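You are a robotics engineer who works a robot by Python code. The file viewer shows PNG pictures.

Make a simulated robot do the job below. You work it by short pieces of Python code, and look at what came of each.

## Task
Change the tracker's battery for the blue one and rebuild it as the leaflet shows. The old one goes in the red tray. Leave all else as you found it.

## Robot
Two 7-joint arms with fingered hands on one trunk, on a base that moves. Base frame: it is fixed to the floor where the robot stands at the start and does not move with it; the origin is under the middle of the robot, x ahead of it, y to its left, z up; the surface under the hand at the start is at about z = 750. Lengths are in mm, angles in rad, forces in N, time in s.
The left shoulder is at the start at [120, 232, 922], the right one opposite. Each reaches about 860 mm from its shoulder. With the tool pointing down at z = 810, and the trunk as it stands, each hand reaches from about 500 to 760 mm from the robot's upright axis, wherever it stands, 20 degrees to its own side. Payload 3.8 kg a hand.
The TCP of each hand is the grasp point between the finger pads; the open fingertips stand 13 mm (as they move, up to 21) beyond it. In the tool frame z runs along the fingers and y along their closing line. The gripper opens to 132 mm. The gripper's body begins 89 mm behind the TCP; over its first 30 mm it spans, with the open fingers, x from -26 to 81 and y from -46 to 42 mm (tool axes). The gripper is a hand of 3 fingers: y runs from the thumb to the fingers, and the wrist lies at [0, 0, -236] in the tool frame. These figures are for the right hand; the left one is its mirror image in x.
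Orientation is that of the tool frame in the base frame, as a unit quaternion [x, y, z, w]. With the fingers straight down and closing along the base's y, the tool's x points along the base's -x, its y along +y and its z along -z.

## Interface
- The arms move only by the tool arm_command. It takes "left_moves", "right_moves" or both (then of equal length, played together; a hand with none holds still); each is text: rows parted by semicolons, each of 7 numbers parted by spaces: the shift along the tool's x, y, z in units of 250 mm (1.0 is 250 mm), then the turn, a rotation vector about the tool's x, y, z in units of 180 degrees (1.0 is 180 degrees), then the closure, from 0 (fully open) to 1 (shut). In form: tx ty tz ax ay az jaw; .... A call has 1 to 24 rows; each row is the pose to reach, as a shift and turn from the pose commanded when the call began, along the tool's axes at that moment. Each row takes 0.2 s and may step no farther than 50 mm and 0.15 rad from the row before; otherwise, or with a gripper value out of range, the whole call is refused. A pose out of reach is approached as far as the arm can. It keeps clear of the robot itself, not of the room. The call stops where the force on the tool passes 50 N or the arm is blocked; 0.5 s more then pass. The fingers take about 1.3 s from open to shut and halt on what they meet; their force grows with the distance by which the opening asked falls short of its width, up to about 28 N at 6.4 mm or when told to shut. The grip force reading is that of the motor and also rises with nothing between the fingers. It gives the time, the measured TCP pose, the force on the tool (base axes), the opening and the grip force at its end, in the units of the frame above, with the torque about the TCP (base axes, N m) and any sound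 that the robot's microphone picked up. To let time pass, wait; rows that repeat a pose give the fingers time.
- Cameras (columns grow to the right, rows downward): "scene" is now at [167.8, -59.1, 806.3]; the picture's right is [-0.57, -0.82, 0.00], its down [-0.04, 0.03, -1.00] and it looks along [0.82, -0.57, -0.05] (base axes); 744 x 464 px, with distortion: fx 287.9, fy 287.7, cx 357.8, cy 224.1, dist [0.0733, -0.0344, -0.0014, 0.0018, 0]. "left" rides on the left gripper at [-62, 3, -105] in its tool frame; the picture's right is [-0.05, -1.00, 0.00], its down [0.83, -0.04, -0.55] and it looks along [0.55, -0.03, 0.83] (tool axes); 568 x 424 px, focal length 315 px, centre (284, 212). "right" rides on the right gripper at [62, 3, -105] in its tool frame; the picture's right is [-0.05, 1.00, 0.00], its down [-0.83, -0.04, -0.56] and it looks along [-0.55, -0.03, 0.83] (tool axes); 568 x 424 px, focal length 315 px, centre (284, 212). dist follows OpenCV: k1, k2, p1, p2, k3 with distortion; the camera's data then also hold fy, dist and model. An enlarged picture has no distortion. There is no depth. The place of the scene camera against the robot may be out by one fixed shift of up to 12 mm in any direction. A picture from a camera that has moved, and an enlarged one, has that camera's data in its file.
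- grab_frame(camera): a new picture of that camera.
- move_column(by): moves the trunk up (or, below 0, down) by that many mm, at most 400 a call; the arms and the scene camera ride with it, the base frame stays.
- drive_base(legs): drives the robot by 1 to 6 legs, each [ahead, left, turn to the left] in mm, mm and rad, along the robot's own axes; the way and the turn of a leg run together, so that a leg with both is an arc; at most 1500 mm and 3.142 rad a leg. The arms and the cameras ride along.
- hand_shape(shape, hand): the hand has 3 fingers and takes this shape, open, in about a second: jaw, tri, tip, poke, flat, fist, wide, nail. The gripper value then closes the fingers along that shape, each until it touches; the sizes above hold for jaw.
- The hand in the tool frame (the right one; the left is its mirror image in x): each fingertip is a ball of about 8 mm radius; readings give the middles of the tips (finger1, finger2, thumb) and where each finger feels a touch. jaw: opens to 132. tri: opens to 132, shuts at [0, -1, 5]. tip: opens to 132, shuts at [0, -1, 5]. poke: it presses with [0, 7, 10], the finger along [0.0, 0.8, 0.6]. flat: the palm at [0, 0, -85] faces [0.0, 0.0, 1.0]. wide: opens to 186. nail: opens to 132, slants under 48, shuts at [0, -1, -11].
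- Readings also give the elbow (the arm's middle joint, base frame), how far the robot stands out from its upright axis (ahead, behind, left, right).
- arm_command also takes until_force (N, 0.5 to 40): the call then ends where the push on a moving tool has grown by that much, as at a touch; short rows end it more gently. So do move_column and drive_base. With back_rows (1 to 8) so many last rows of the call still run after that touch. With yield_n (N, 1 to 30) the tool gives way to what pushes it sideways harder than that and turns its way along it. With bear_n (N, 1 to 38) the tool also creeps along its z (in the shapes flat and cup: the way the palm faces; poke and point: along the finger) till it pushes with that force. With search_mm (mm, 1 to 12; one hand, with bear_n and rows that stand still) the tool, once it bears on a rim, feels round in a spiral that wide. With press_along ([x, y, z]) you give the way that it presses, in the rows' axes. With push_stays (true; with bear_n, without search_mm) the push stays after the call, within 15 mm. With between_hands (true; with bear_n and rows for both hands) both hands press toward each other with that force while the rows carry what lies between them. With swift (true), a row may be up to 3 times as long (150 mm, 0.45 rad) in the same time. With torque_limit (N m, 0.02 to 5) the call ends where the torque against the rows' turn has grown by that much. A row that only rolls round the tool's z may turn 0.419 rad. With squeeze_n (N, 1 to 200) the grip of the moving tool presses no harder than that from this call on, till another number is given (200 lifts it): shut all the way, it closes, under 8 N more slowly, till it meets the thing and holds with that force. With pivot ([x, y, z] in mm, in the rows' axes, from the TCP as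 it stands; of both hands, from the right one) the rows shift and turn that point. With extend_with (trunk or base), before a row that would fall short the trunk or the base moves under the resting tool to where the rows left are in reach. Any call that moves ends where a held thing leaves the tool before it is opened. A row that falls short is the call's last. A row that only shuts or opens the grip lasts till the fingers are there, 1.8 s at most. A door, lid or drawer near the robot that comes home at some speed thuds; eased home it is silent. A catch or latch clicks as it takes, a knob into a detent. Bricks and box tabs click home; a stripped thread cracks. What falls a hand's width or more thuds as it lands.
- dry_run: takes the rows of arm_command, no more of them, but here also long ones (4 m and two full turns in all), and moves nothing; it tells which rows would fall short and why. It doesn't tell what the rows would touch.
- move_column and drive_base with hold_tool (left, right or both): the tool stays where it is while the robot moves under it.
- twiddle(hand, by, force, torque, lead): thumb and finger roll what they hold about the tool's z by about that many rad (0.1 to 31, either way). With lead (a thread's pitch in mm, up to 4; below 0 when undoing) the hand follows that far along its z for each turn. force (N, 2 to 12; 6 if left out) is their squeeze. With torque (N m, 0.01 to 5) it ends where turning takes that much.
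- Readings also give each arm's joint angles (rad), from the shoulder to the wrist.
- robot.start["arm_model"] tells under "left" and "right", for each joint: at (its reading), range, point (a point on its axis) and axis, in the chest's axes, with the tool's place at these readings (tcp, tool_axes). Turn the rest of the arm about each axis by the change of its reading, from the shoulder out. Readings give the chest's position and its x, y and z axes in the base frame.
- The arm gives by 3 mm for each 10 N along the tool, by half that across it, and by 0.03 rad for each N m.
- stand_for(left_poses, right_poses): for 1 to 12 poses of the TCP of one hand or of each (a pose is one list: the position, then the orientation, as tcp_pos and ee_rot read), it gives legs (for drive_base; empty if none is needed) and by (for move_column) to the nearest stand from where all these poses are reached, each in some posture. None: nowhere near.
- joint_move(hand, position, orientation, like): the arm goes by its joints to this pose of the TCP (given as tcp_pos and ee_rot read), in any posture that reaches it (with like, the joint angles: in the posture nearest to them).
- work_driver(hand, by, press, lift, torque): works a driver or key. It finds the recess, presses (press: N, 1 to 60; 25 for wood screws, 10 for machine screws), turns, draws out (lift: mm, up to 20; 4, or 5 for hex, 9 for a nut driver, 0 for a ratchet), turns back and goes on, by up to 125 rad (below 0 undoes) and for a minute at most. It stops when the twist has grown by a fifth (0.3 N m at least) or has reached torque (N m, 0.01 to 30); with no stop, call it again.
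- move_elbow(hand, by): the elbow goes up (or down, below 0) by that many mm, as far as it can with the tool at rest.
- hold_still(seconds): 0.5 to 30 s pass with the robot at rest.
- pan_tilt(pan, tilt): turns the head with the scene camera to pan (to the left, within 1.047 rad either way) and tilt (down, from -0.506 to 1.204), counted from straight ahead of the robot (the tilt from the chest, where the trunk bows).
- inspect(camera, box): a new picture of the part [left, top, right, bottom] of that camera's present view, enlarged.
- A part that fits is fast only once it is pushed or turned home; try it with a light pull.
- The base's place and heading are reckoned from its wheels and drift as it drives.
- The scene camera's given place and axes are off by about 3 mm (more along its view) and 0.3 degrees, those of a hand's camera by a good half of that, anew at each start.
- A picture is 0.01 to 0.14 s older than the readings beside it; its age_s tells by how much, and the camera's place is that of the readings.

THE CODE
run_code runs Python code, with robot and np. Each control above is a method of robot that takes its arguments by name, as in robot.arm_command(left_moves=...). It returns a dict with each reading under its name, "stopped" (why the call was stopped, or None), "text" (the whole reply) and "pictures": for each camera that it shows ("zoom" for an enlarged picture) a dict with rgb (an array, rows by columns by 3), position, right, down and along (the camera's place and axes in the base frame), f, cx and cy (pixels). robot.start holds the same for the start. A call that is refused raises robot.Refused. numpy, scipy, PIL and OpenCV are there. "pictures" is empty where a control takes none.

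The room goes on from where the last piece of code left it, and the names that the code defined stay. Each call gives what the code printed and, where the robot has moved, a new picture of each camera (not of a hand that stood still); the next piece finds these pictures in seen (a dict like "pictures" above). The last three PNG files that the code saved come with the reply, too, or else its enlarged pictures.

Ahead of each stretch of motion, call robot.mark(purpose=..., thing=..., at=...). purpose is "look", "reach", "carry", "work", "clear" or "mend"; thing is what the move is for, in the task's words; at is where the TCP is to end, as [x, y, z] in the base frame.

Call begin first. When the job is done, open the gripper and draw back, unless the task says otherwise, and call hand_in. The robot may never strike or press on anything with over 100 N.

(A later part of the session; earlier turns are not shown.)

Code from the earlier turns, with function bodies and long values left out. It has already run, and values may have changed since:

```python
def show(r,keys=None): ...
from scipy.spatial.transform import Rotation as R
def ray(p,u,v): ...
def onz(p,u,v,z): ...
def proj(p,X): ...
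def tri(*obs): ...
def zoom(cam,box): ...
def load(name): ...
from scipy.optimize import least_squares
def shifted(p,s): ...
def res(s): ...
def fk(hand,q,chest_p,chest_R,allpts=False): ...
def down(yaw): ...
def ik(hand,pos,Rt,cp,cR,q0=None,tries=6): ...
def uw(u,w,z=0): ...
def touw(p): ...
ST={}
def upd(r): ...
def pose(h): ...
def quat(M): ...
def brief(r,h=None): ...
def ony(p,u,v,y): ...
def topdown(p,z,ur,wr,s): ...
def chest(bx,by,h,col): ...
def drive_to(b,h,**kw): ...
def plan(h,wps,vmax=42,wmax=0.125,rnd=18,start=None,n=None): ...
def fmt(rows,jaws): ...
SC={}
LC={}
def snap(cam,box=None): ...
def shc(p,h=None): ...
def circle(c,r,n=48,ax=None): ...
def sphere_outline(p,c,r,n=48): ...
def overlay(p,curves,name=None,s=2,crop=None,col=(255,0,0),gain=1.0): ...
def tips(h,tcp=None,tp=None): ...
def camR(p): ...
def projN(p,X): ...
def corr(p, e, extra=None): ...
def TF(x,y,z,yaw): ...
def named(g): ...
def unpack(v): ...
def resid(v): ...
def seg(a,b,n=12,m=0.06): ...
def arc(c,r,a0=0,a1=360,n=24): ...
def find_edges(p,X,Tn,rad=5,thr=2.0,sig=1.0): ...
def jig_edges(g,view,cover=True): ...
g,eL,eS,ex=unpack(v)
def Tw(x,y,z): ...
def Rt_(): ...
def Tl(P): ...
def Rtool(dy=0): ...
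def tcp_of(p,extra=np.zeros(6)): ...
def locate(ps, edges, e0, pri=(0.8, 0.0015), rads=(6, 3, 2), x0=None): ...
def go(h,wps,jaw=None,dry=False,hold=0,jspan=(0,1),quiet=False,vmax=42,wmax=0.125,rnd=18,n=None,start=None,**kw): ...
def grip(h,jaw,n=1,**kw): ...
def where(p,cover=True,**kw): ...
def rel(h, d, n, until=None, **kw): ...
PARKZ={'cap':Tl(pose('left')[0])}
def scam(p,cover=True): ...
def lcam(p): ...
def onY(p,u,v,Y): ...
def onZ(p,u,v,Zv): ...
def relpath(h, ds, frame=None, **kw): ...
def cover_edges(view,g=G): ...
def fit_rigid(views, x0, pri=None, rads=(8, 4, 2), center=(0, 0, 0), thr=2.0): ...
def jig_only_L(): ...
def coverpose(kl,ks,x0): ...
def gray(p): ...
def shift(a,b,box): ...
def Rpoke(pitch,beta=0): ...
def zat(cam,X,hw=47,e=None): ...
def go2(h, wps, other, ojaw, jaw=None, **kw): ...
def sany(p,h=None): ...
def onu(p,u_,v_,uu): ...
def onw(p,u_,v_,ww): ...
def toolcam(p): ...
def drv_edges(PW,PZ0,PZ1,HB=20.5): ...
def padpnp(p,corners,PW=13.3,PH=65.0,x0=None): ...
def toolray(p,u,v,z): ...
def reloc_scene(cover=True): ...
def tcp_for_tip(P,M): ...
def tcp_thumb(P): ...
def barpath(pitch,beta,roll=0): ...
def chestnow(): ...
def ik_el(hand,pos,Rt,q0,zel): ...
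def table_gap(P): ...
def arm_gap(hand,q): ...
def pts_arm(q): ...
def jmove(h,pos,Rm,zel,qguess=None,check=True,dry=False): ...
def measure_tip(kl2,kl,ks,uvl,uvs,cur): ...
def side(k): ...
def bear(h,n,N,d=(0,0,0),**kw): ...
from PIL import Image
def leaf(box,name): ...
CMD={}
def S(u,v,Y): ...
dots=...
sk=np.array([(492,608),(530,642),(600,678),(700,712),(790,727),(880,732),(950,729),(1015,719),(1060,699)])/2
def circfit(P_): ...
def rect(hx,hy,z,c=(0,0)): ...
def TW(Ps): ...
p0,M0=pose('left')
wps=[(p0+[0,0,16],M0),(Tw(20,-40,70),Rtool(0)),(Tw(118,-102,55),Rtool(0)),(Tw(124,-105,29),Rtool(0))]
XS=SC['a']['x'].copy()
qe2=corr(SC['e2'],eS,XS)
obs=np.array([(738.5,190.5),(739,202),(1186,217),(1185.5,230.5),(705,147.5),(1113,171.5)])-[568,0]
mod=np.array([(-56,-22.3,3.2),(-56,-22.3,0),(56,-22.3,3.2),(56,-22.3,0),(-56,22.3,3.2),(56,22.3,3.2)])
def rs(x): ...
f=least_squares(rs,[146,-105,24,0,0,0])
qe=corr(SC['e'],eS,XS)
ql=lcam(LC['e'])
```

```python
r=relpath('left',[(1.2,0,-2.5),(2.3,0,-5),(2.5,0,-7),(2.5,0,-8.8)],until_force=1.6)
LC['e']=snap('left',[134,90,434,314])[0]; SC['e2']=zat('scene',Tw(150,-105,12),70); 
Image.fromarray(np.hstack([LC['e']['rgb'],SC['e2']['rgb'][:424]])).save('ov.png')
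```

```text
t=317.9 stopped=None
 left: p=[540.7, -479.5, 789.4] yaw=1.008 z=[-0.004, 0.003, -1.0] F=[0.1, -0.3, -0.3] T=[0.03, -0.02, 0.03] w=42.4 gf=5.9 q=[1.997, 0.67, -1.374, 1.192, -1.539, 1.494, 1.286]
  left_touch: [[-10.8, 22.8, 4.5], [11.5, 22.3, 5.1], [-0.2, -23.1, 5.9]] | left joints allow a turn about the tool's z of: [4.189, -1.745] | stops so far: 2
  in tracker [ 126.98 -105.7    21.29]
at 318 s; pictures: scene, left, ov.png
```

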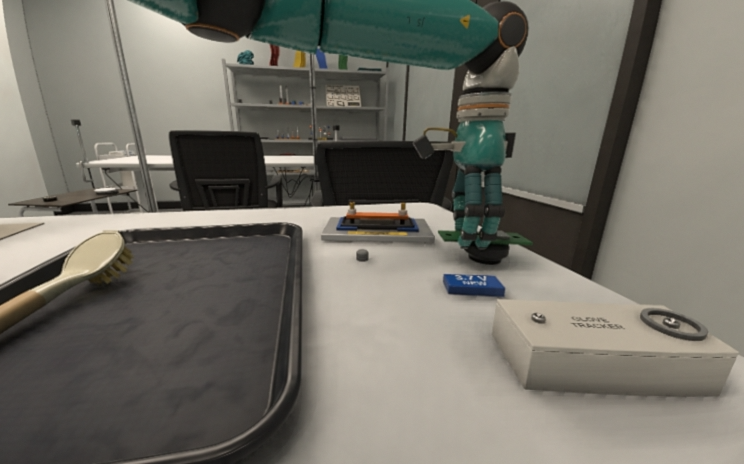

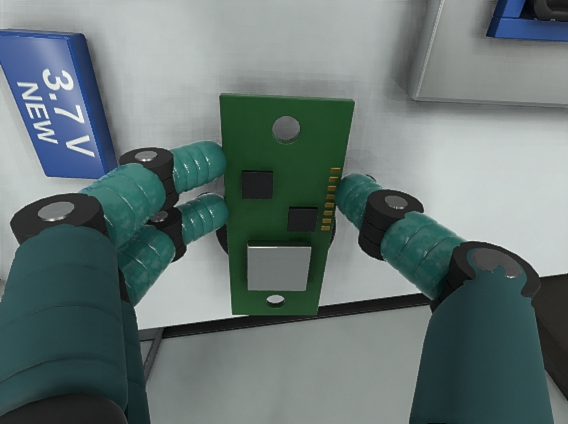

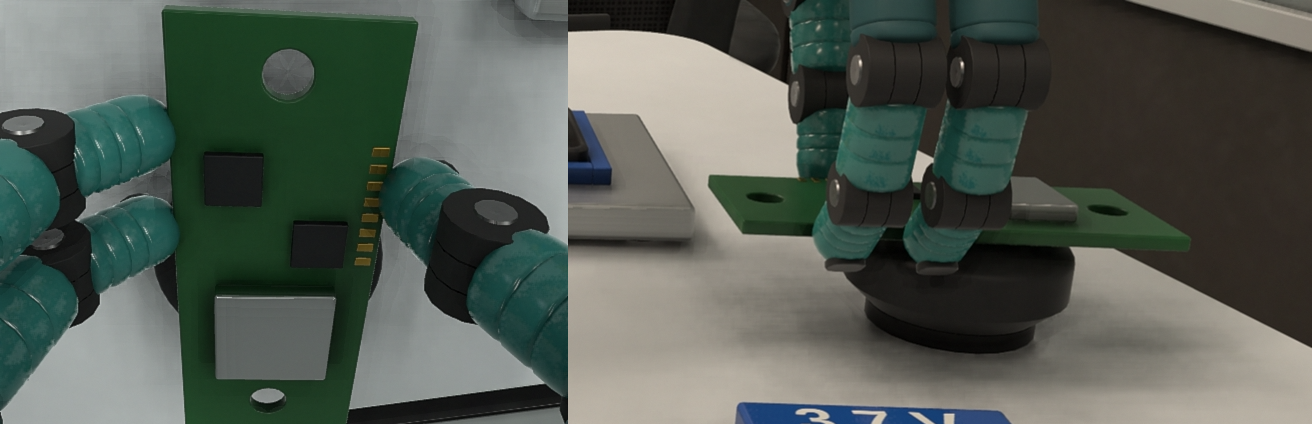

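```python
PARKZ['pcb']=Tl(pose('left')[0]); PARKC={'pcb':(CMD.get('left') or pose('left'))}
robot.mark(purpose='clear',thing='green board',at=Tw(127,-105,50).tolist())
r=grip('left',0.58)
LC['f']=snap('left',[134,90,434,314])[0]; SC['f']=zat('scene',Tw(150,-105,12),70); side('f')
```

```text
t=319.1 stopped=None
 left: p=[540.6, -479.6, 789.2] yaw=1.008 z=[-0.004, 0.003, -1.0] F=[-0.5, -0.2, -0.5] T=[-0.02, -0.01, 0.0] w=55.1 gf=0.0 q=[1.995, 0.67, -1.374, 1.192, -1.539, 1.494, 1.286]
  left joints allow a turn about the tool's z of: [4.189, -1.745] | stops so far: 2
  tips [[-11.7, 34.9, 4.8], [11.9, 34.6, 5.1], [-0.5, -36.9, 4.1]]
at 319 s; pictures: scene, left, ov.png
```

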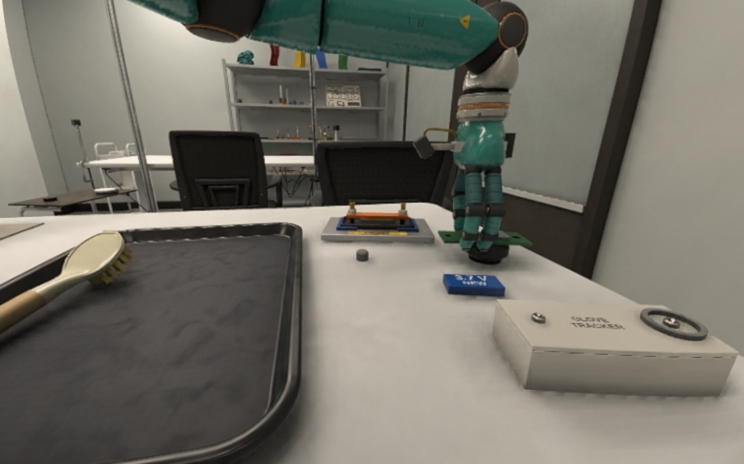

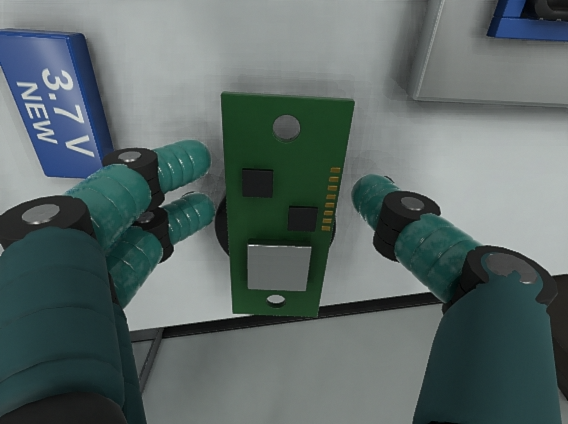

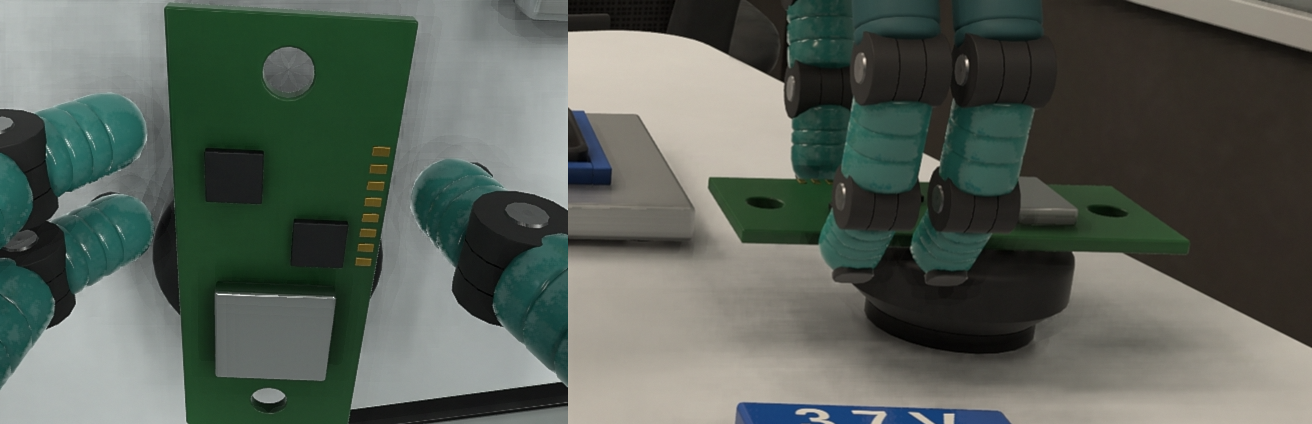

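```python
robot.mark(purpose='reach',thing='right spacer',at=Tw(45.4,2.6,34).tolist())
p0,M0=pose('left')
wps=[(p0+[0,0,26],M0),(Tw(90,-60,72),Rtool(0)),(Tw(47,0,74),Rtool(0)),(Tw(45.4,2.6,58),Rtool(0))]
r=go('left',wps,jaw=0.77,jspan=(0.3,0.85),vmax=35)
LC['a']=zat('left',Tw(25,0,20),150); cur=where(LC['a'],cover=False)
SC['a']=zat('scene',Tw(0,0,35),62); side('a')
```

```text
t=321.4 stopped=None
 left: p=[675.5, -468.3, 828.0] yaw=1.006 z=[0.002, 0.001, -1.0] F=[-1.0, 0.4, 0.0] T=[-0.01, -0.02, -0.02] w=31.8 gf=0.1 q=[2.03, 0.714, -1.347, 0.799, -1.511, 1.566, 0.86]
  left joints allow a turn about the tool's z of: [3.84, -2.094] | stops so far: 2
  err [-0.28 -0.46  1.89] [0.001, -0.0017, -0.0053] in tracker [45.94  2.6  59.89] tips [[-12.0, 23.3, 4.3], [12.6, 23.5, 5.3], [-0.1, -23.8, 4.4]] chest z 1045.8
PnP tcp [46.72  2.09 60.16] rot [0.0007, 0.0006, -0.0017] | cam-read [47.54  1.31 59.77] | read [45.94  2.6  59.89] | n 40 rms 0.34
at 321 s; pictures: scene, left, ov.png
```

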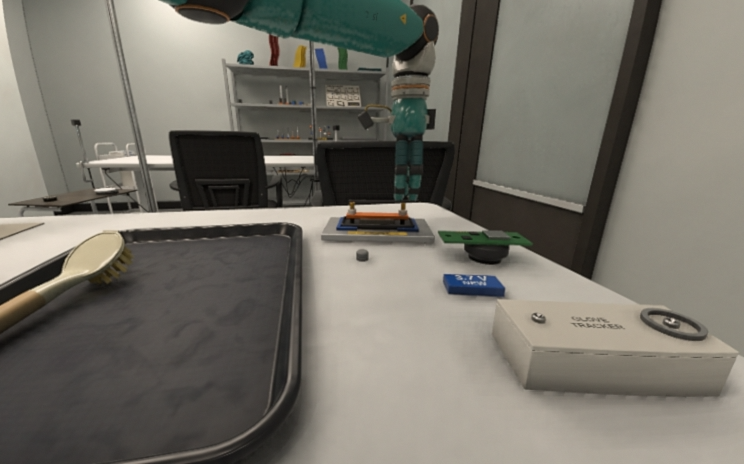

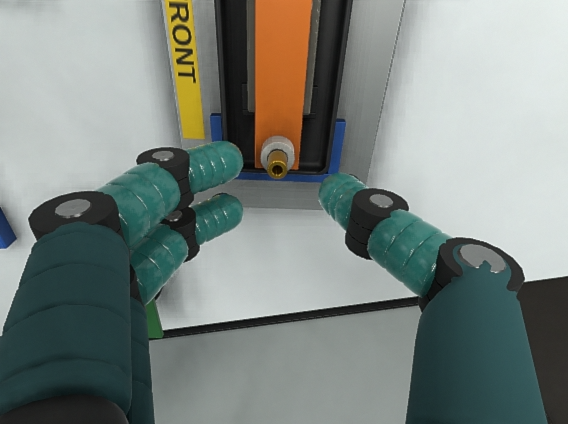

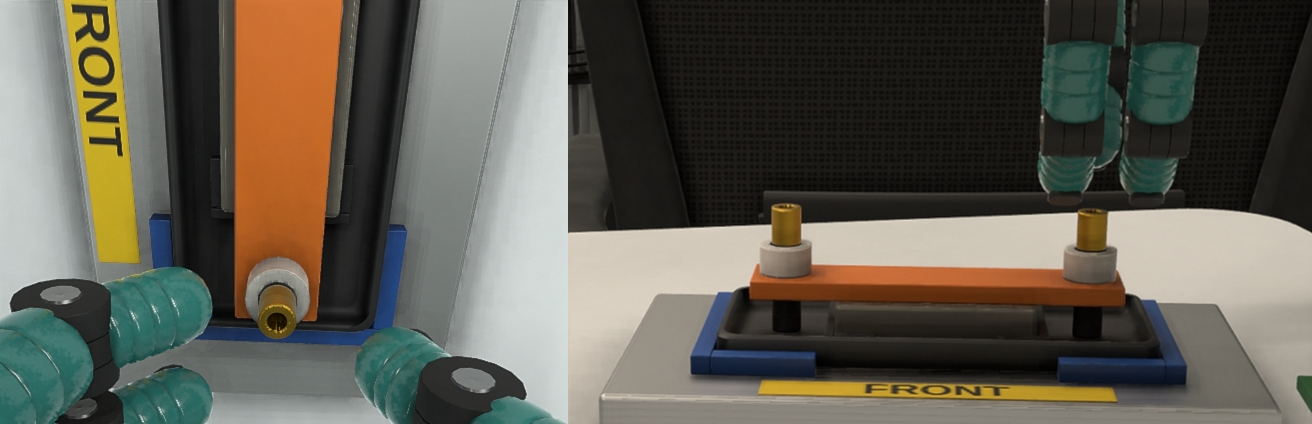

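```python
r=go('left',[(Tw(45.4,2.8,34.2),Rtool(0))],start=cur,jaw=0.79)
CMD['left']=None
LC['b']=zat('left',Tw(25,0,20),150); cur=where(LC['b'],cover=False)
SC['b']=zat('scene',Tw(0,0,30),62); side('b'); print('tips by PnP',[Tl(t) for t in tips('left',cur)])
```

```text
t=322.5 stopped=None
 left: p=[676.6, -468.2, 801.1] yaw=1.006 z=[0.002, 0.001, -1.0] F=[-0.4, -0.1, -0.4] T=[0.0, -0.01, 0.01] w=27.7 gf=0.0 q=[1.99, 0.705, -1.354, 0.796, -1.524, 1.524, 0.857]
  left joints allow a turn about the tool's z of: [3.84, -2.094] | stops so far: 2
  err [ 0.65 -0.25 -1.21] [0.001, -0.0017, -0.0053] in tracker [45.27  3.48 32.99] tips [[-11.5, 21.2, 4.1], [12.0, 21.3, 5.4], [0.4, -22.8, 2.9]] chest z 1045.8
PnP tcp [45.03  2.74 33.3 ] rot [0.0012, 0.0008, 0.0002] | cam-read [45.01  2.21 32.23] | read [45.27  3.48 32.99] | n 29 rms 0.6
tips by PnP [array([ 33.53, -18.45,  29.18]), array([ 57.02, -18.55,  27.86]), array([45.42, 25.55, 30.43])]
at 322 s; pictures: scene, left, ov.png
```

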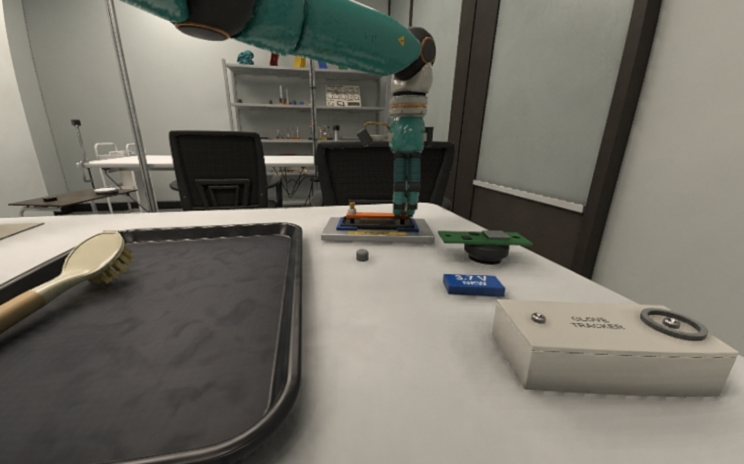

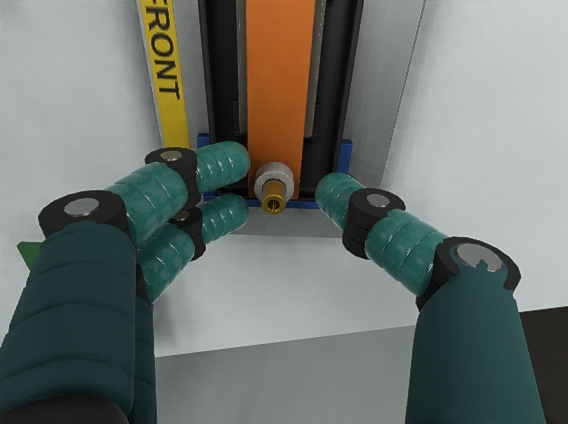

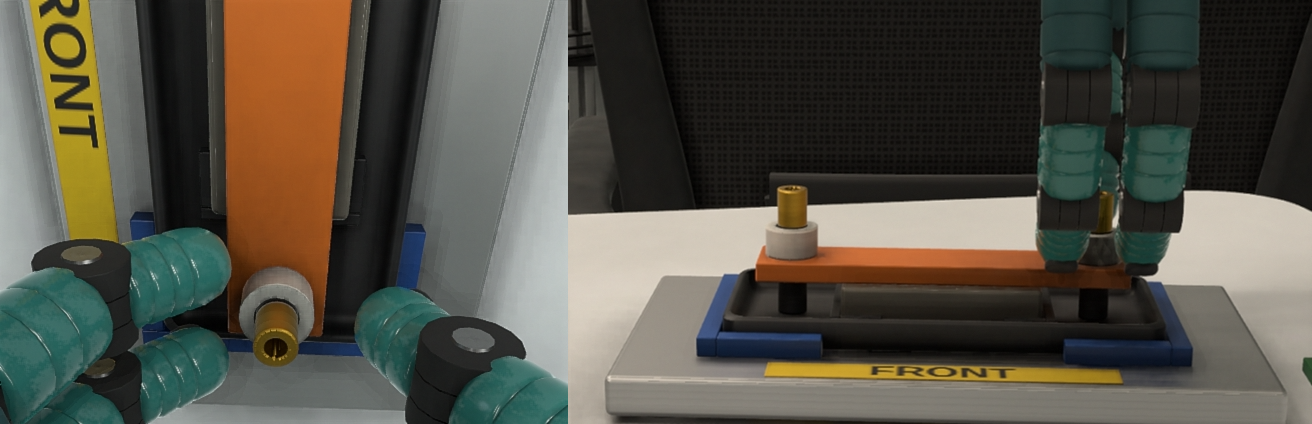

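```python
r=grip('left',0.97,squeeze_n=4)
LC['c']=snap('left',[224,140,344,230])[0]; SC['c']=zat('scene',Tw(45,0,30),25); side('c')
```

```text
t=324.0 stopped=None
 left: p=[676.7, -468.2, 801.3] yaw=1.008 z=[0.002, 0.001, -1.0] F=[0.3, -1.2, 0.4] T=[0.01, -0.01, 0.01] w=6.7 gf=3.1 q=[1.99, 0.705, -1.354, 0.798, -1.524, 1.524, 0.857]
  left_touch: [[-6.1, 9.1, 6.6], [6.2, 9.1, 6.4], [-0.6, -4.0, 5.1]] | left joints allow a turn about the tool's z of: [3.84, -2.094] | stops so far: 2
  tips [[-11.9, 11.9, 4.9], [12.4, 11.4, 5.5], [0.0, -11.5, 4.3]]
at 324 s; pictures: scene, left, ov.png
```

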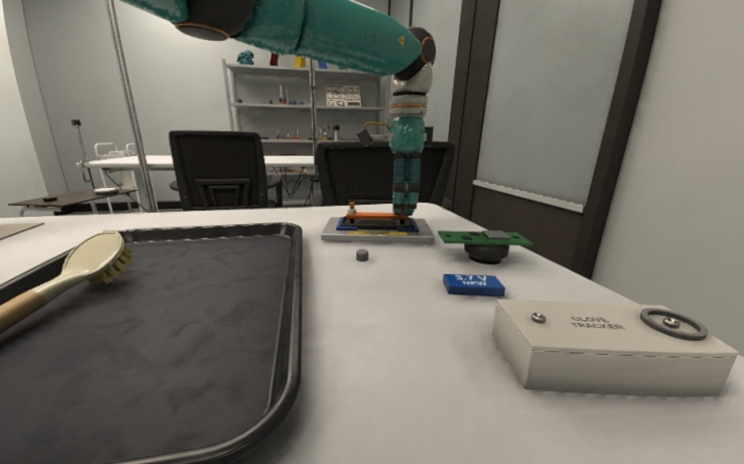

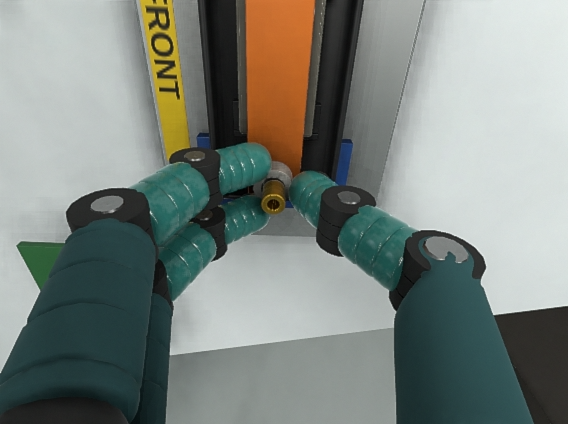

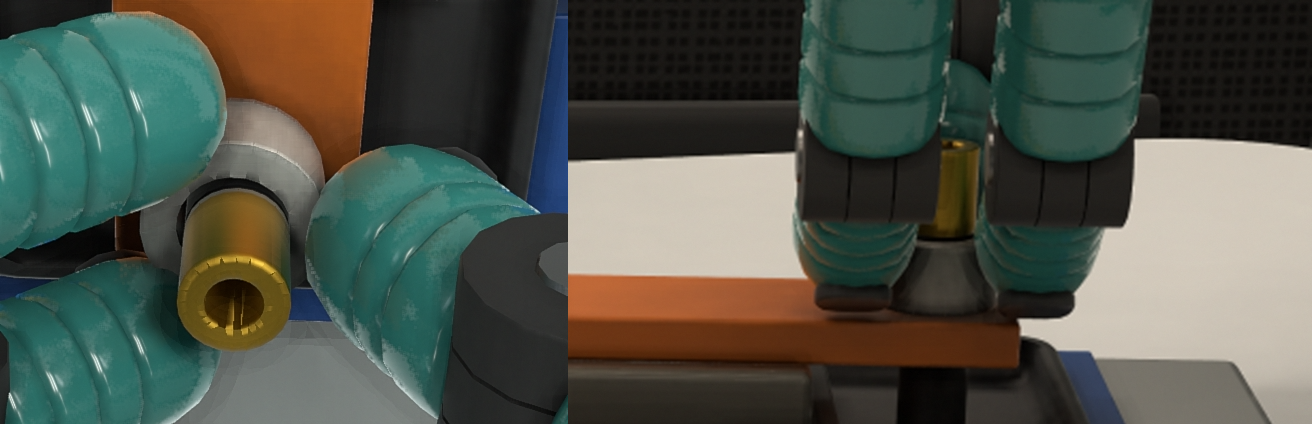

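```python
robot.mark(purpose='carry',thing='right spacer',at=Tw(46,-182,-2).tolist())
r=rel('left',np.array([0,0,28.0]),7,until=2.5)
LC['d']=snap('left',[224,140,344,230])[0]; SC['d']=zat('scene',Tw(45,0,45),25); side('d')
```

```text
t=325.8 stopped=None
 left: p=[674.7, -467.9, 828.9] yaw=1.006 z=[0.002, 0.001, -1.0] F=[0.1, 0.1, -0.6] T=[0.01, -0.02, 0.05] w=6.4 gf=3.9 q=[2.03, 0.719, -1.346, 0.803, -1.513, 1.567, 0.86]
  left_touch: [[-6.4, 9.0, 7.3], [5.9, 8.0, 5.8], [-0.5, -5.2, 5.8]] | left joints allow a turn about the tool's z of: [3.84, -2.094] | stops so far: 2
  in tracker [46.03  1.71 60.79]
at 326 s; pictures: scene, left, ov.png
```

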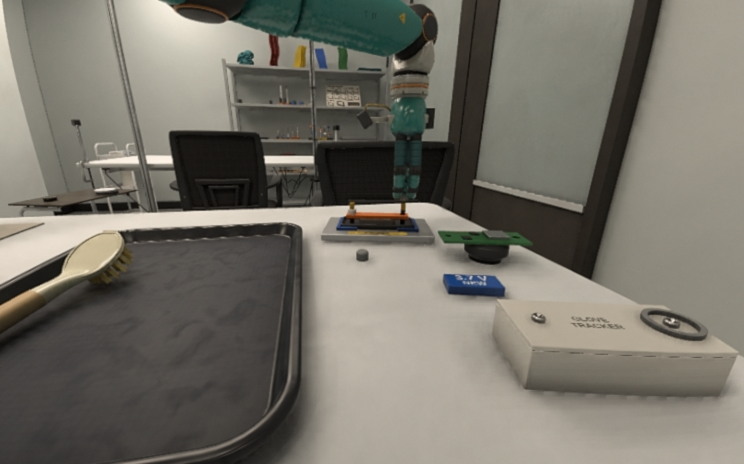

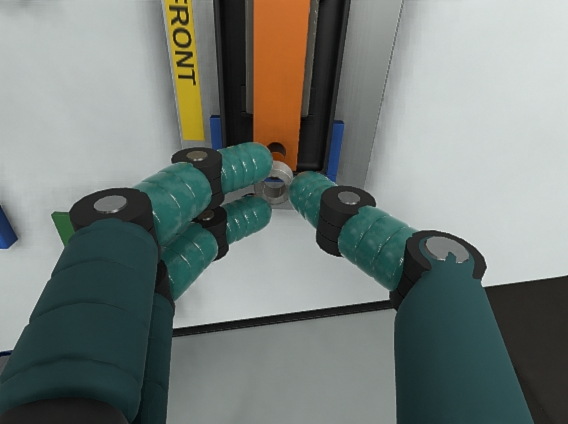

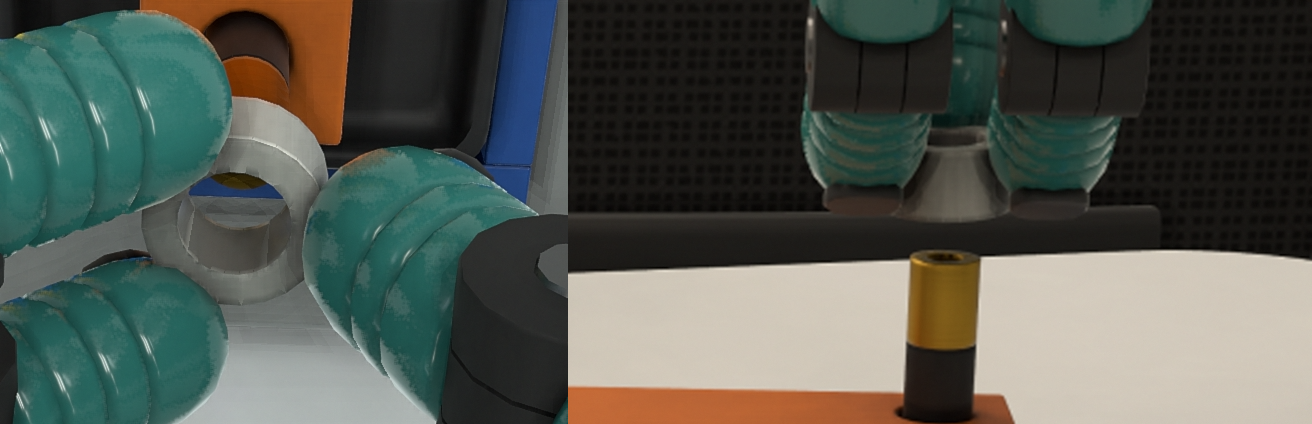

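```python
wps=[(Tw(46,-20,68),Rtool(0)),(Tw(46,-150,45),Rtool(0)),(Tw(46,-182,22),Rtool(0)),(Tw(46,-182,2.5),Rtool(0))]
r=go('left',wps,vmax=35)
r=rel('left',np.array([0,0,-8.0]),5,until=1.8)
LC['e']=snap('left',[224,140,344,230])[0]; SC['e3']=zat('scene',Tw(46,-185,-8),36)
Image.fromarray(np.hstack([LC['e']['rgb'],SC['e3']['rgb'][:424]])).save('ov.png')
```

```text
t=328.1 stopped=None
 left: p=[519.4, -371.5, 769.3] yaw=1.018 z=[-0.003, 0.001, -1.0] F=[-0.5, -0.2, -0.1] T=[0.0, -0.04, 0.02] w=6.4 gf=4.2 q=[1.887, 0.958, -1.379, 1.766, -1.597, 1.433, 1.573]
  left_touch: [[-6.5, 9.5, 7.1], [6.0, 7.4, 6.7], [-0.4, -5.0, 5.9]] | left joints allow a turn about the tool's z of: [4.538, -1.396] | stops so far: 2
  err [ 0.39 -1.13 -1.31] [0.0008, 0.0027, 0.0064] in tracker [  46.75 -181.07    1.19] tips [[-11.9, 11.9, 4.9], [12.3, 11.0, 4.8], [-0.4, -10.8, 3.6]] chest z 1049.1
t=329.8 stopped=stopped in row 5 (left hand): the force on the tool changed by as much as was asked; the commanded pose now lies on the row's line, as far along as the tool got
 left: p=[519.2, -371.8, 765.0] yaw=1.018 z=[-0.003, 0.001, -1.0] F=[0.4, -1.1, 1.6] T=[0.01, -0.03, -0.01] w=6.6 gf=4.4 q=[1.88, 0.955, -1.381, 1.763, -1.604, 1.426, 1.569]
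  left_touch: [[-5.9, 7.8, 6.3], [6.0, 8.7, 5.6], [-1.2, -4.9, 6.2]] | left joints allow a turn about the tool's z of: [4.538, -1.396] | stops so far: 2 | stopped in row 5 (left hand): the force on the tool changed by as much as was asked; the commanded pose now lies on the row's line, as far along as the tool got
  in tracker [  47.11 -181.08   -3.11]
at 330 s; pictures: scene, left, ov.png
```

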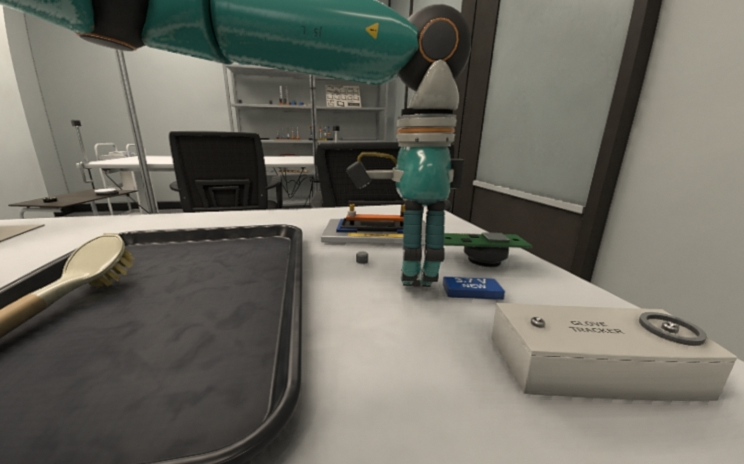

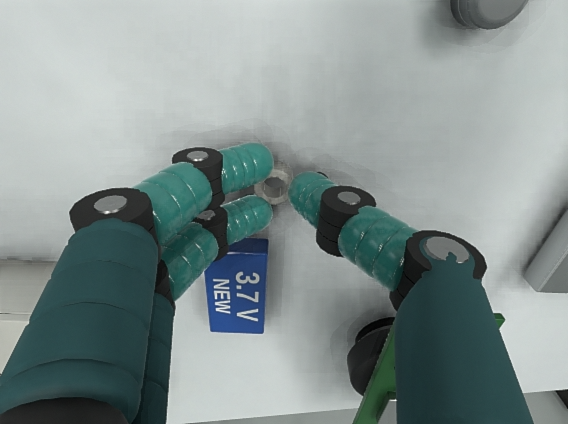

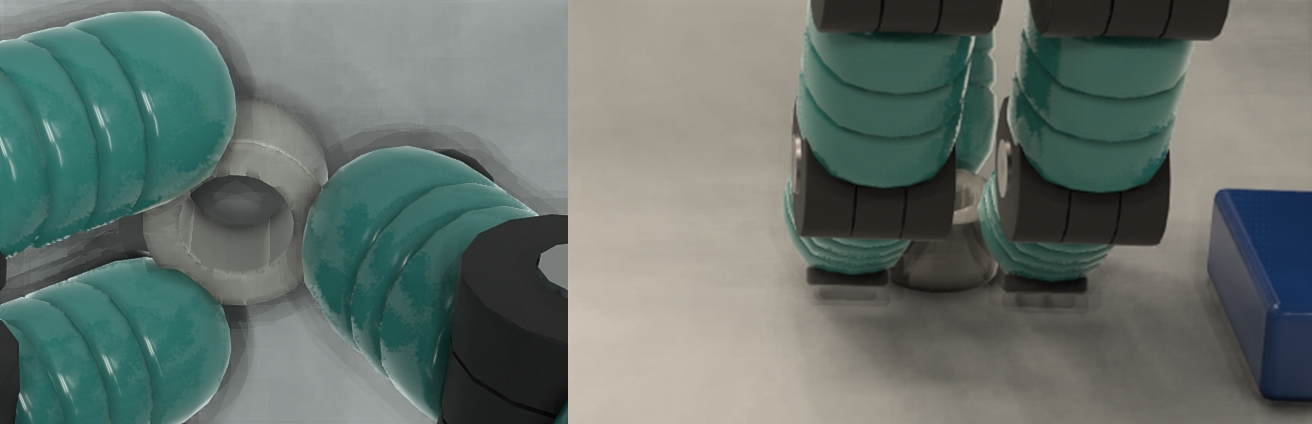

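```python
PARKZ['spR']=Tl(pose('left')[0]); LC['spR']=LC['e']
robot.mark(purpose='clear',thing='right spacer',at=Tw(47,-181,20).tolist())
r=grip('left',0.82)
robot.mark(purpose='reach',thing='left spacer',at=Tw(-45.4,2.8,34).tolist())
p0,M0=pose('left')
wps=[(p0+[0,0,28],Rtool(0)),(Tw(10,-110,62),Rtool(0)),(Tw(-43,-8,72),Rtool(0)),(Tw(-45.4,2.8,56),Rtool(0))]
r=go('left',wps,jaw=0.78,jspan=(0.3,0.85),vmax=35)
LC['a']=zat('left',Tw(-30,0,20),150); cur=where(LC['a'],cover=False)
SC['a']=zat('scene',Tw(0,0,35),62); side('a')
```

```text
t=330.8 stopped=None
 left: p=[519.4, -371.6, 764.6] yaw=1.018 z=[-0.003, 0.001, -1.0] F=[1.1, 0.2, 0.2] T=[0.0, 0.01, -0.01] w=24.3 gf=0.1 q=[1.878, 0.955, -1.381, 1.763, -1.606, 1.426, 1.569]
  left joints allow a turn about the tool's z of: [4.538, -1.396] | stops so far: 2
  tips [[-11.5, 19.9, 5.1], [11.6, 20.2, 5.8], [-0.8, -21.2, 3.7]]
t=333.4 stopped=None
 left: p=[722.6, -390.8, 824.5] yaw=1.008 z=[0.004, -0.003, -1.0] F=[0.3, -0.7, 0.1] T=[0.01, 0.0, 0.02] w=29.0 gf=0.1 q=[1.932, 0.993, -1.312, 1.098, -1.515, 1.545, 0.867]
  left joints allow a turn about the tool's z of: [3.84, -2.094] | stops so far: 2
  err [-1.55  0.19  0.39] [-0.0025, -0.0037, -0.0035] in tracker [-44.74   1.39  56.39] tips [[-11.5, 21.4, 5.2], [11.1, 22.5, 5.2], [0.1, -22.9, 3.1]] chest z 1049.1
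PnP tcp [-44.03   1.98  57.26] rot [0.0062, -0.003, -0.0034] | cam-read [-45.84   2.06  57.17] | read [-44.74   1.39  56.39] | n 66 rms 0.61
at 333 s; pictures: scene, left, ov.png
```

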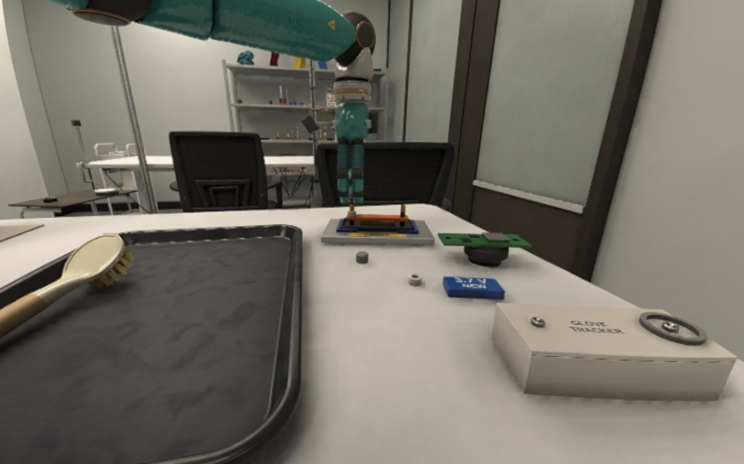

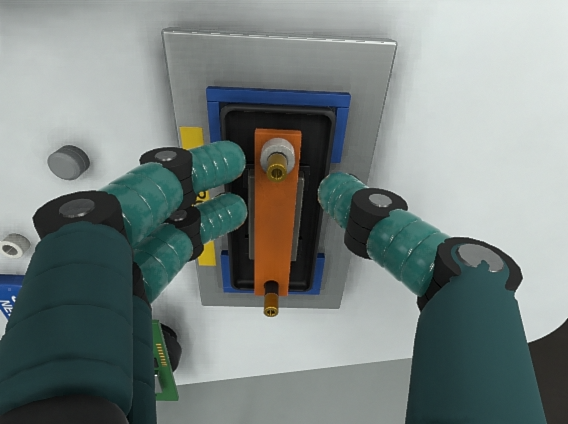

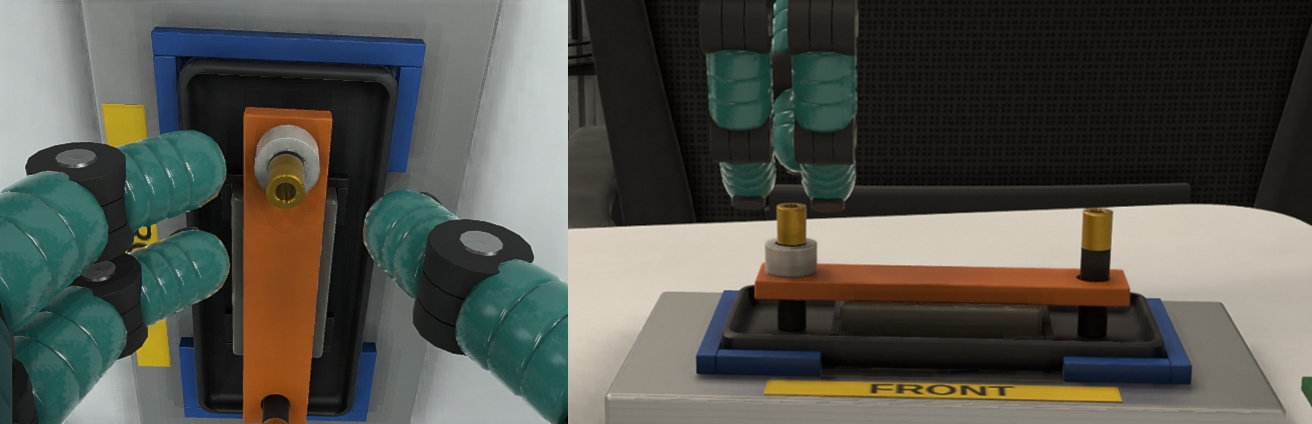

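```python
cur=(Tw(-44.7,1.9,57.2),pose('left')[1])
r=go('left',[(Tw(-45.5,2.9,33.8),Rtool(0))],start=cur,jaw=0.80)
CMD['left']=None
r=grip('left',0.97,squeeze_n=4)
LC['c']=snap('left',[224,140,344,230])[0]; SC['c']=zat('scene',Tw(-45,0,30),25)
if len(r['left_touch'])==3:
    robot.mark(purpose='carry',thing='left spacer',at=Tw(-19,-181,-3).tolist())
    r=rel('left',np.array([0,0,28.0]),7,until=2.5)
LC['d']=snap('left',[224,140,344,230])[0]; SC['d']=zat('scene',Tw(-45,0,45),25)
Image.fromarray(np.vstack([np.hstack([LC[k]['rgb'],SC[k]['rgb'][:424]]) for k in 'cd'])).save('ov.png')
```

```text
t=334.5 stopped=None
 left: p=[726.0, -391.0, 801.3] yaw=1.015 z=[-0.003, 0.001, -1.0] F=[0.1, 0.0, 0.0] T=[0.02, 0.0, -0.01] w=26.6 gf=0.0 q=[1.897, 0.974, -1.319, 1.073, -1.524, 1.51, 0.86]
  left joints allow a turn about the tool's z of: [3.84, -2.094] | stops so far: 2
  err [ 1.72 -0.04 -0.61] [0.0008, 0.0027, 0.0037] in tracker [-46.38   4.38  33.19] tips [[-11.5, 20.8, 5.7], [12.1, 20.9, 4.1], [0.0, -21.0, 4.0]] chest z 1049.1
t=335.9 stopped=None
 left: p=[725.7, -390.8, 801.6] yaw=1.015 z=[-0.003, 0.001, -1.0] F=[-1.8, -0.3, 0.6] T=[0.01, -0.01, -0.01] w=9.4 gf=4.3 q=[1.897, 0.974, -1.319, 1.075, -1.524, 1.511, 0.86]
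  left_touch: [[-5.9, 7.8, 5.8], [5.5, 7.5, 6.6], [0.5, -5.1, 5.7]] | left joints allow a turn about the tool's z of: [3.84, -2.094] | stops so far: 2
  tips [[-11.6, 12.4, 5.3], [11.5, 10.8, 4.8], [0.1, -12.1, 3.0]]
t=337.1 stopped=stopped in row 4 (left hand): the held thing left the tool; the commanded pose is now the measured one
 left: p=[726.2, -391.0, 810.3] yaw=1.015 z=[-0.003, 0.001, -1.0] F=[0.6, -0.6, 0.6] T=[0.04, 0.0, 0.01] w=6.9 gf=3.9 q=[1.909, 0.979, -1.314, 1.075, -1.52, 1.527, 0.859]
  left joints allow a turn about the tool's z of: [3.84, -2.094] | stops so far: 2 | stopped in row 4 (left hand): the held thing left the tool; the commanded pose is now the measured one
  in tracker [-46.48   4.55  42.19]
at 337 s; pictures: scene, left, ov.png
```

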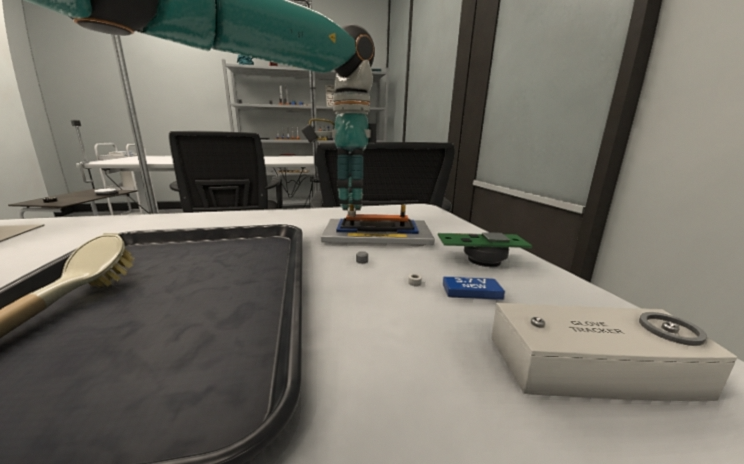

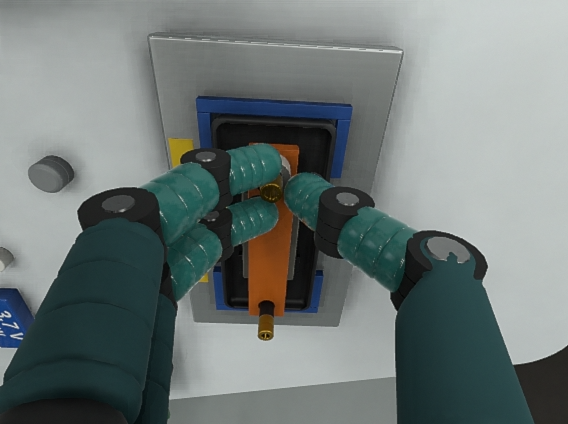

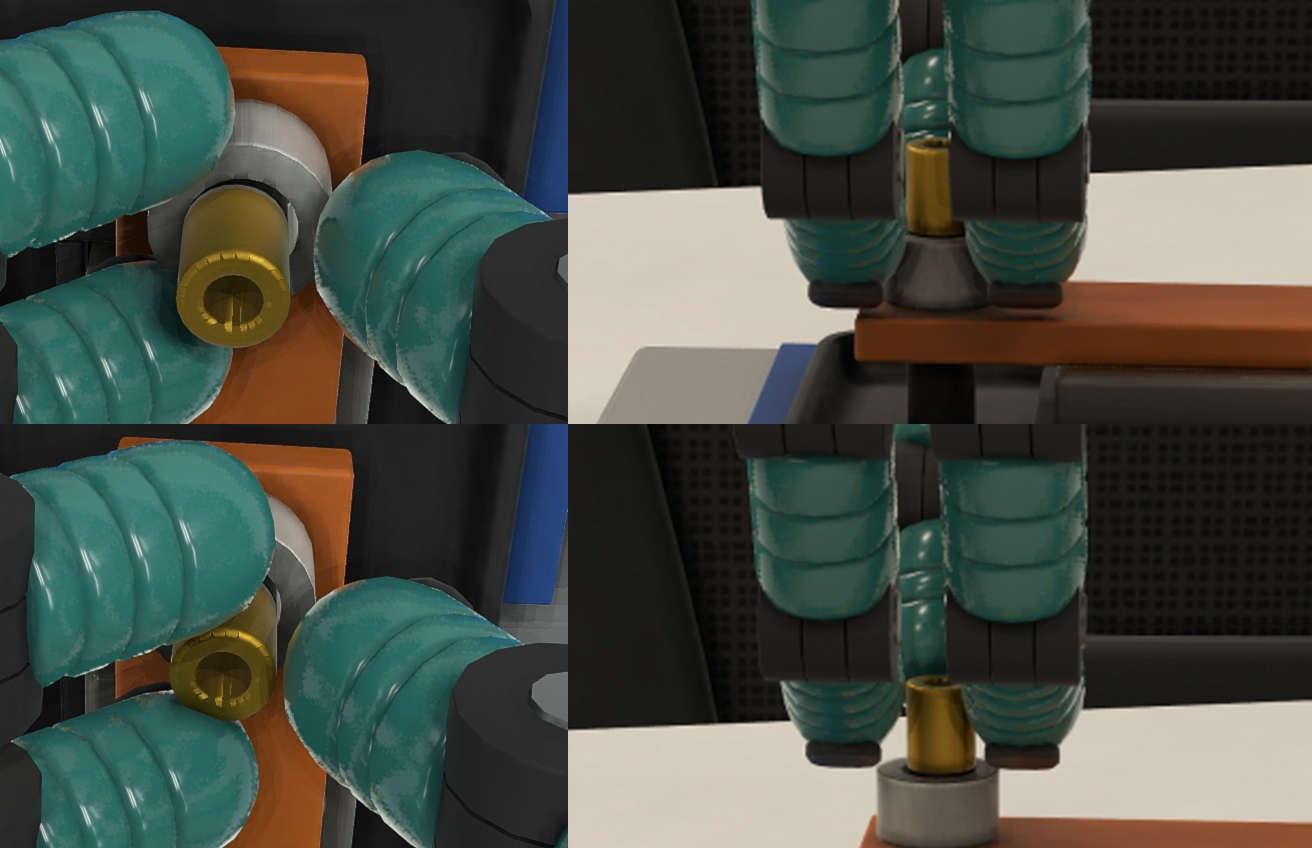

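```python
def Rx(th,Rm): return Rt_()@R.from_rotvec([th,0,0]).as_matrix()@Rt_().T@Rm
def Ry(th,Rm): return Rt_()@R.from_rotvec([0,th,0]).as_matrix()@Rt_().T@Rm
LC['a']=zat('left',Tw(-40,0,20),170); cur=where(LC['a'],cover=False)
ql=lcam(LC['a']); 
robot.mark(purpose='mend',thing='left spacer',at=Tw(-45.5,2.6,33.2).tolist())
print(ST['left_fingertips'])
overlay(ql,[TW(circle((-45.45,0,41.6),4.4)),TW(circle((45.45,0,41.6),4.4)),TW(rect(55,10.25,21))],'ov.png')
```

```text
PnP tcp [-45.09   4.26  43.05] rot [-0.0012, 0.0018, 0.0038] | cam-read [-47.95   3.95  41.92] | read [-46.48   4.55  42.19] | n 57 rms 0.68
[[-11.5, 8.0, 3.2], [11.7, 9.4, 3.9], [0.2, -10.0, 1.8]]
at 337 s; pictures: ov.png
```

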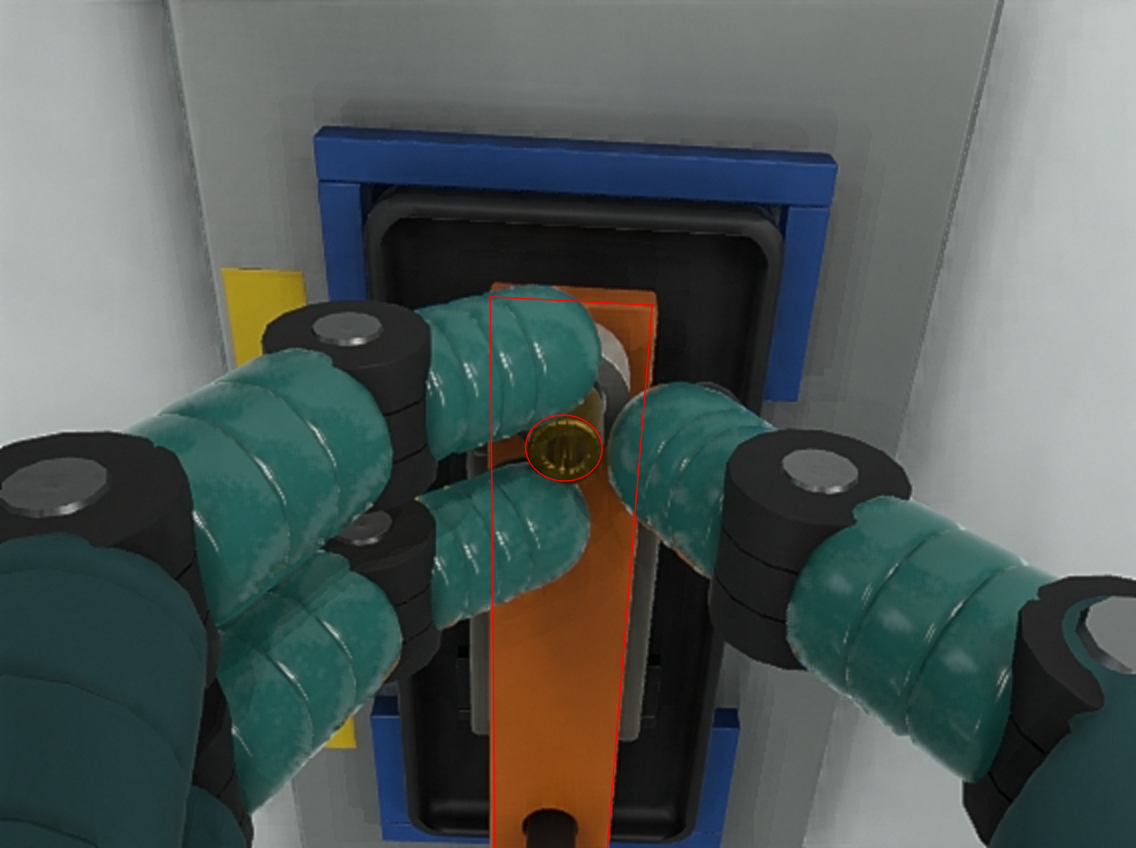

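```python
RSP=lambda: Rx(-0.05,Rtool(0))
r=grip('left',0.82)
r=go('left',[(Tw(-45.5,2.7,33.4),RSP())],start=cur,n=3)
CMD['left']=None
r=grip('left',0.97,squeeze_n=5)
LC['c']=snap('left',[224,140,344,230])[0]; SC['c']=zat('scene',Tw(-45,0,30),25); side('c')
LC['a']=zat('left',Tw(-40,0,20),170); cur=where(LC['a'],cover=False); print(np.array(r['left_wrist_force'])@Rt_())
```

```text
t=337.9 stopped=None
 left: p=[726.1, -391.1, 810.5] yaw=1.015 z=[-0.003, 0.001, -1.0] F=[0.3, -0.6, 0.2] T=[0.02, 0.0, -0.01] w=22.6 gf=0.0 q=[1.911, 0.979, -1.314, 1.075, -1.52, 1.527, 0.859]
  left joints allow a turn about the tool's z of: [3.84, -2.094] | stops so far: 2
  tips [[-11.2, 19.9, 5.1], [12.2, 19.1, 5.5], [0.1, -20.6, 3.7]]
t=338.8 stopped=None
 left: p=[725.7, -390.4, 800.6] yaw=1.013 z=[-0.041, 0.021, -0.999] F=[0.1, 0.7, 0.3] T=[0.0, 0.01, 0.0] w=22.5 gf=0.1 q=[1.899, 0.946, -1.312, 1.004, -1.494, 1.545, 0.813]
  left joints allow a turn about the tool's z of: [3.665, -2.094] | stops so far: 2
  err [ 1.59  0.45 -0.91] [-0.0058, -0.0012, 0.002] in tracker [-46.73   3.8   32.49] tips [[-11.2, 19.9, 5.1], [12.3, 19.3, 5.0], [0.1, -20.6, 3.7]] chest z 1049.1
t=340.1 stopped=None
 left: p=[726.1, -390.4, 800.6] yaw=1.013 z=[-0.042, 0.022, -0.999] F=[1.1, -0.4, 0.4] T=[-0.03, -0.02, 0.02] w=7.5 gf=5.2 q=[1.899, 0.946, -1.312, 1.004, -1.496, 1.545, 0.815]
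  left_touch: [[-6.7, 6.9, 5.3], [8.1, 6.2, 4.8], [1.0, -3.7, 4.1]] | left joints allow a turn about the tool's z of: [3.665, -2.094] | stops so far: 2
  tips [[-11.9, 12.0, 4.2], [12.1, 10.2, 5.2], [0.1, -11.0, 3.0]]
PnP tcp [-46.2    3.19  34.27] rot [-0.0475, -0.0046, 0.0038] | cam-read [-47.44   2.38  32.15] | read [-46.94   4.14  32.49] | n 57 rms 0.58
[-0.24  1.14  0.4 ]
at 340 s; pictures: scene, left, ov.png
```

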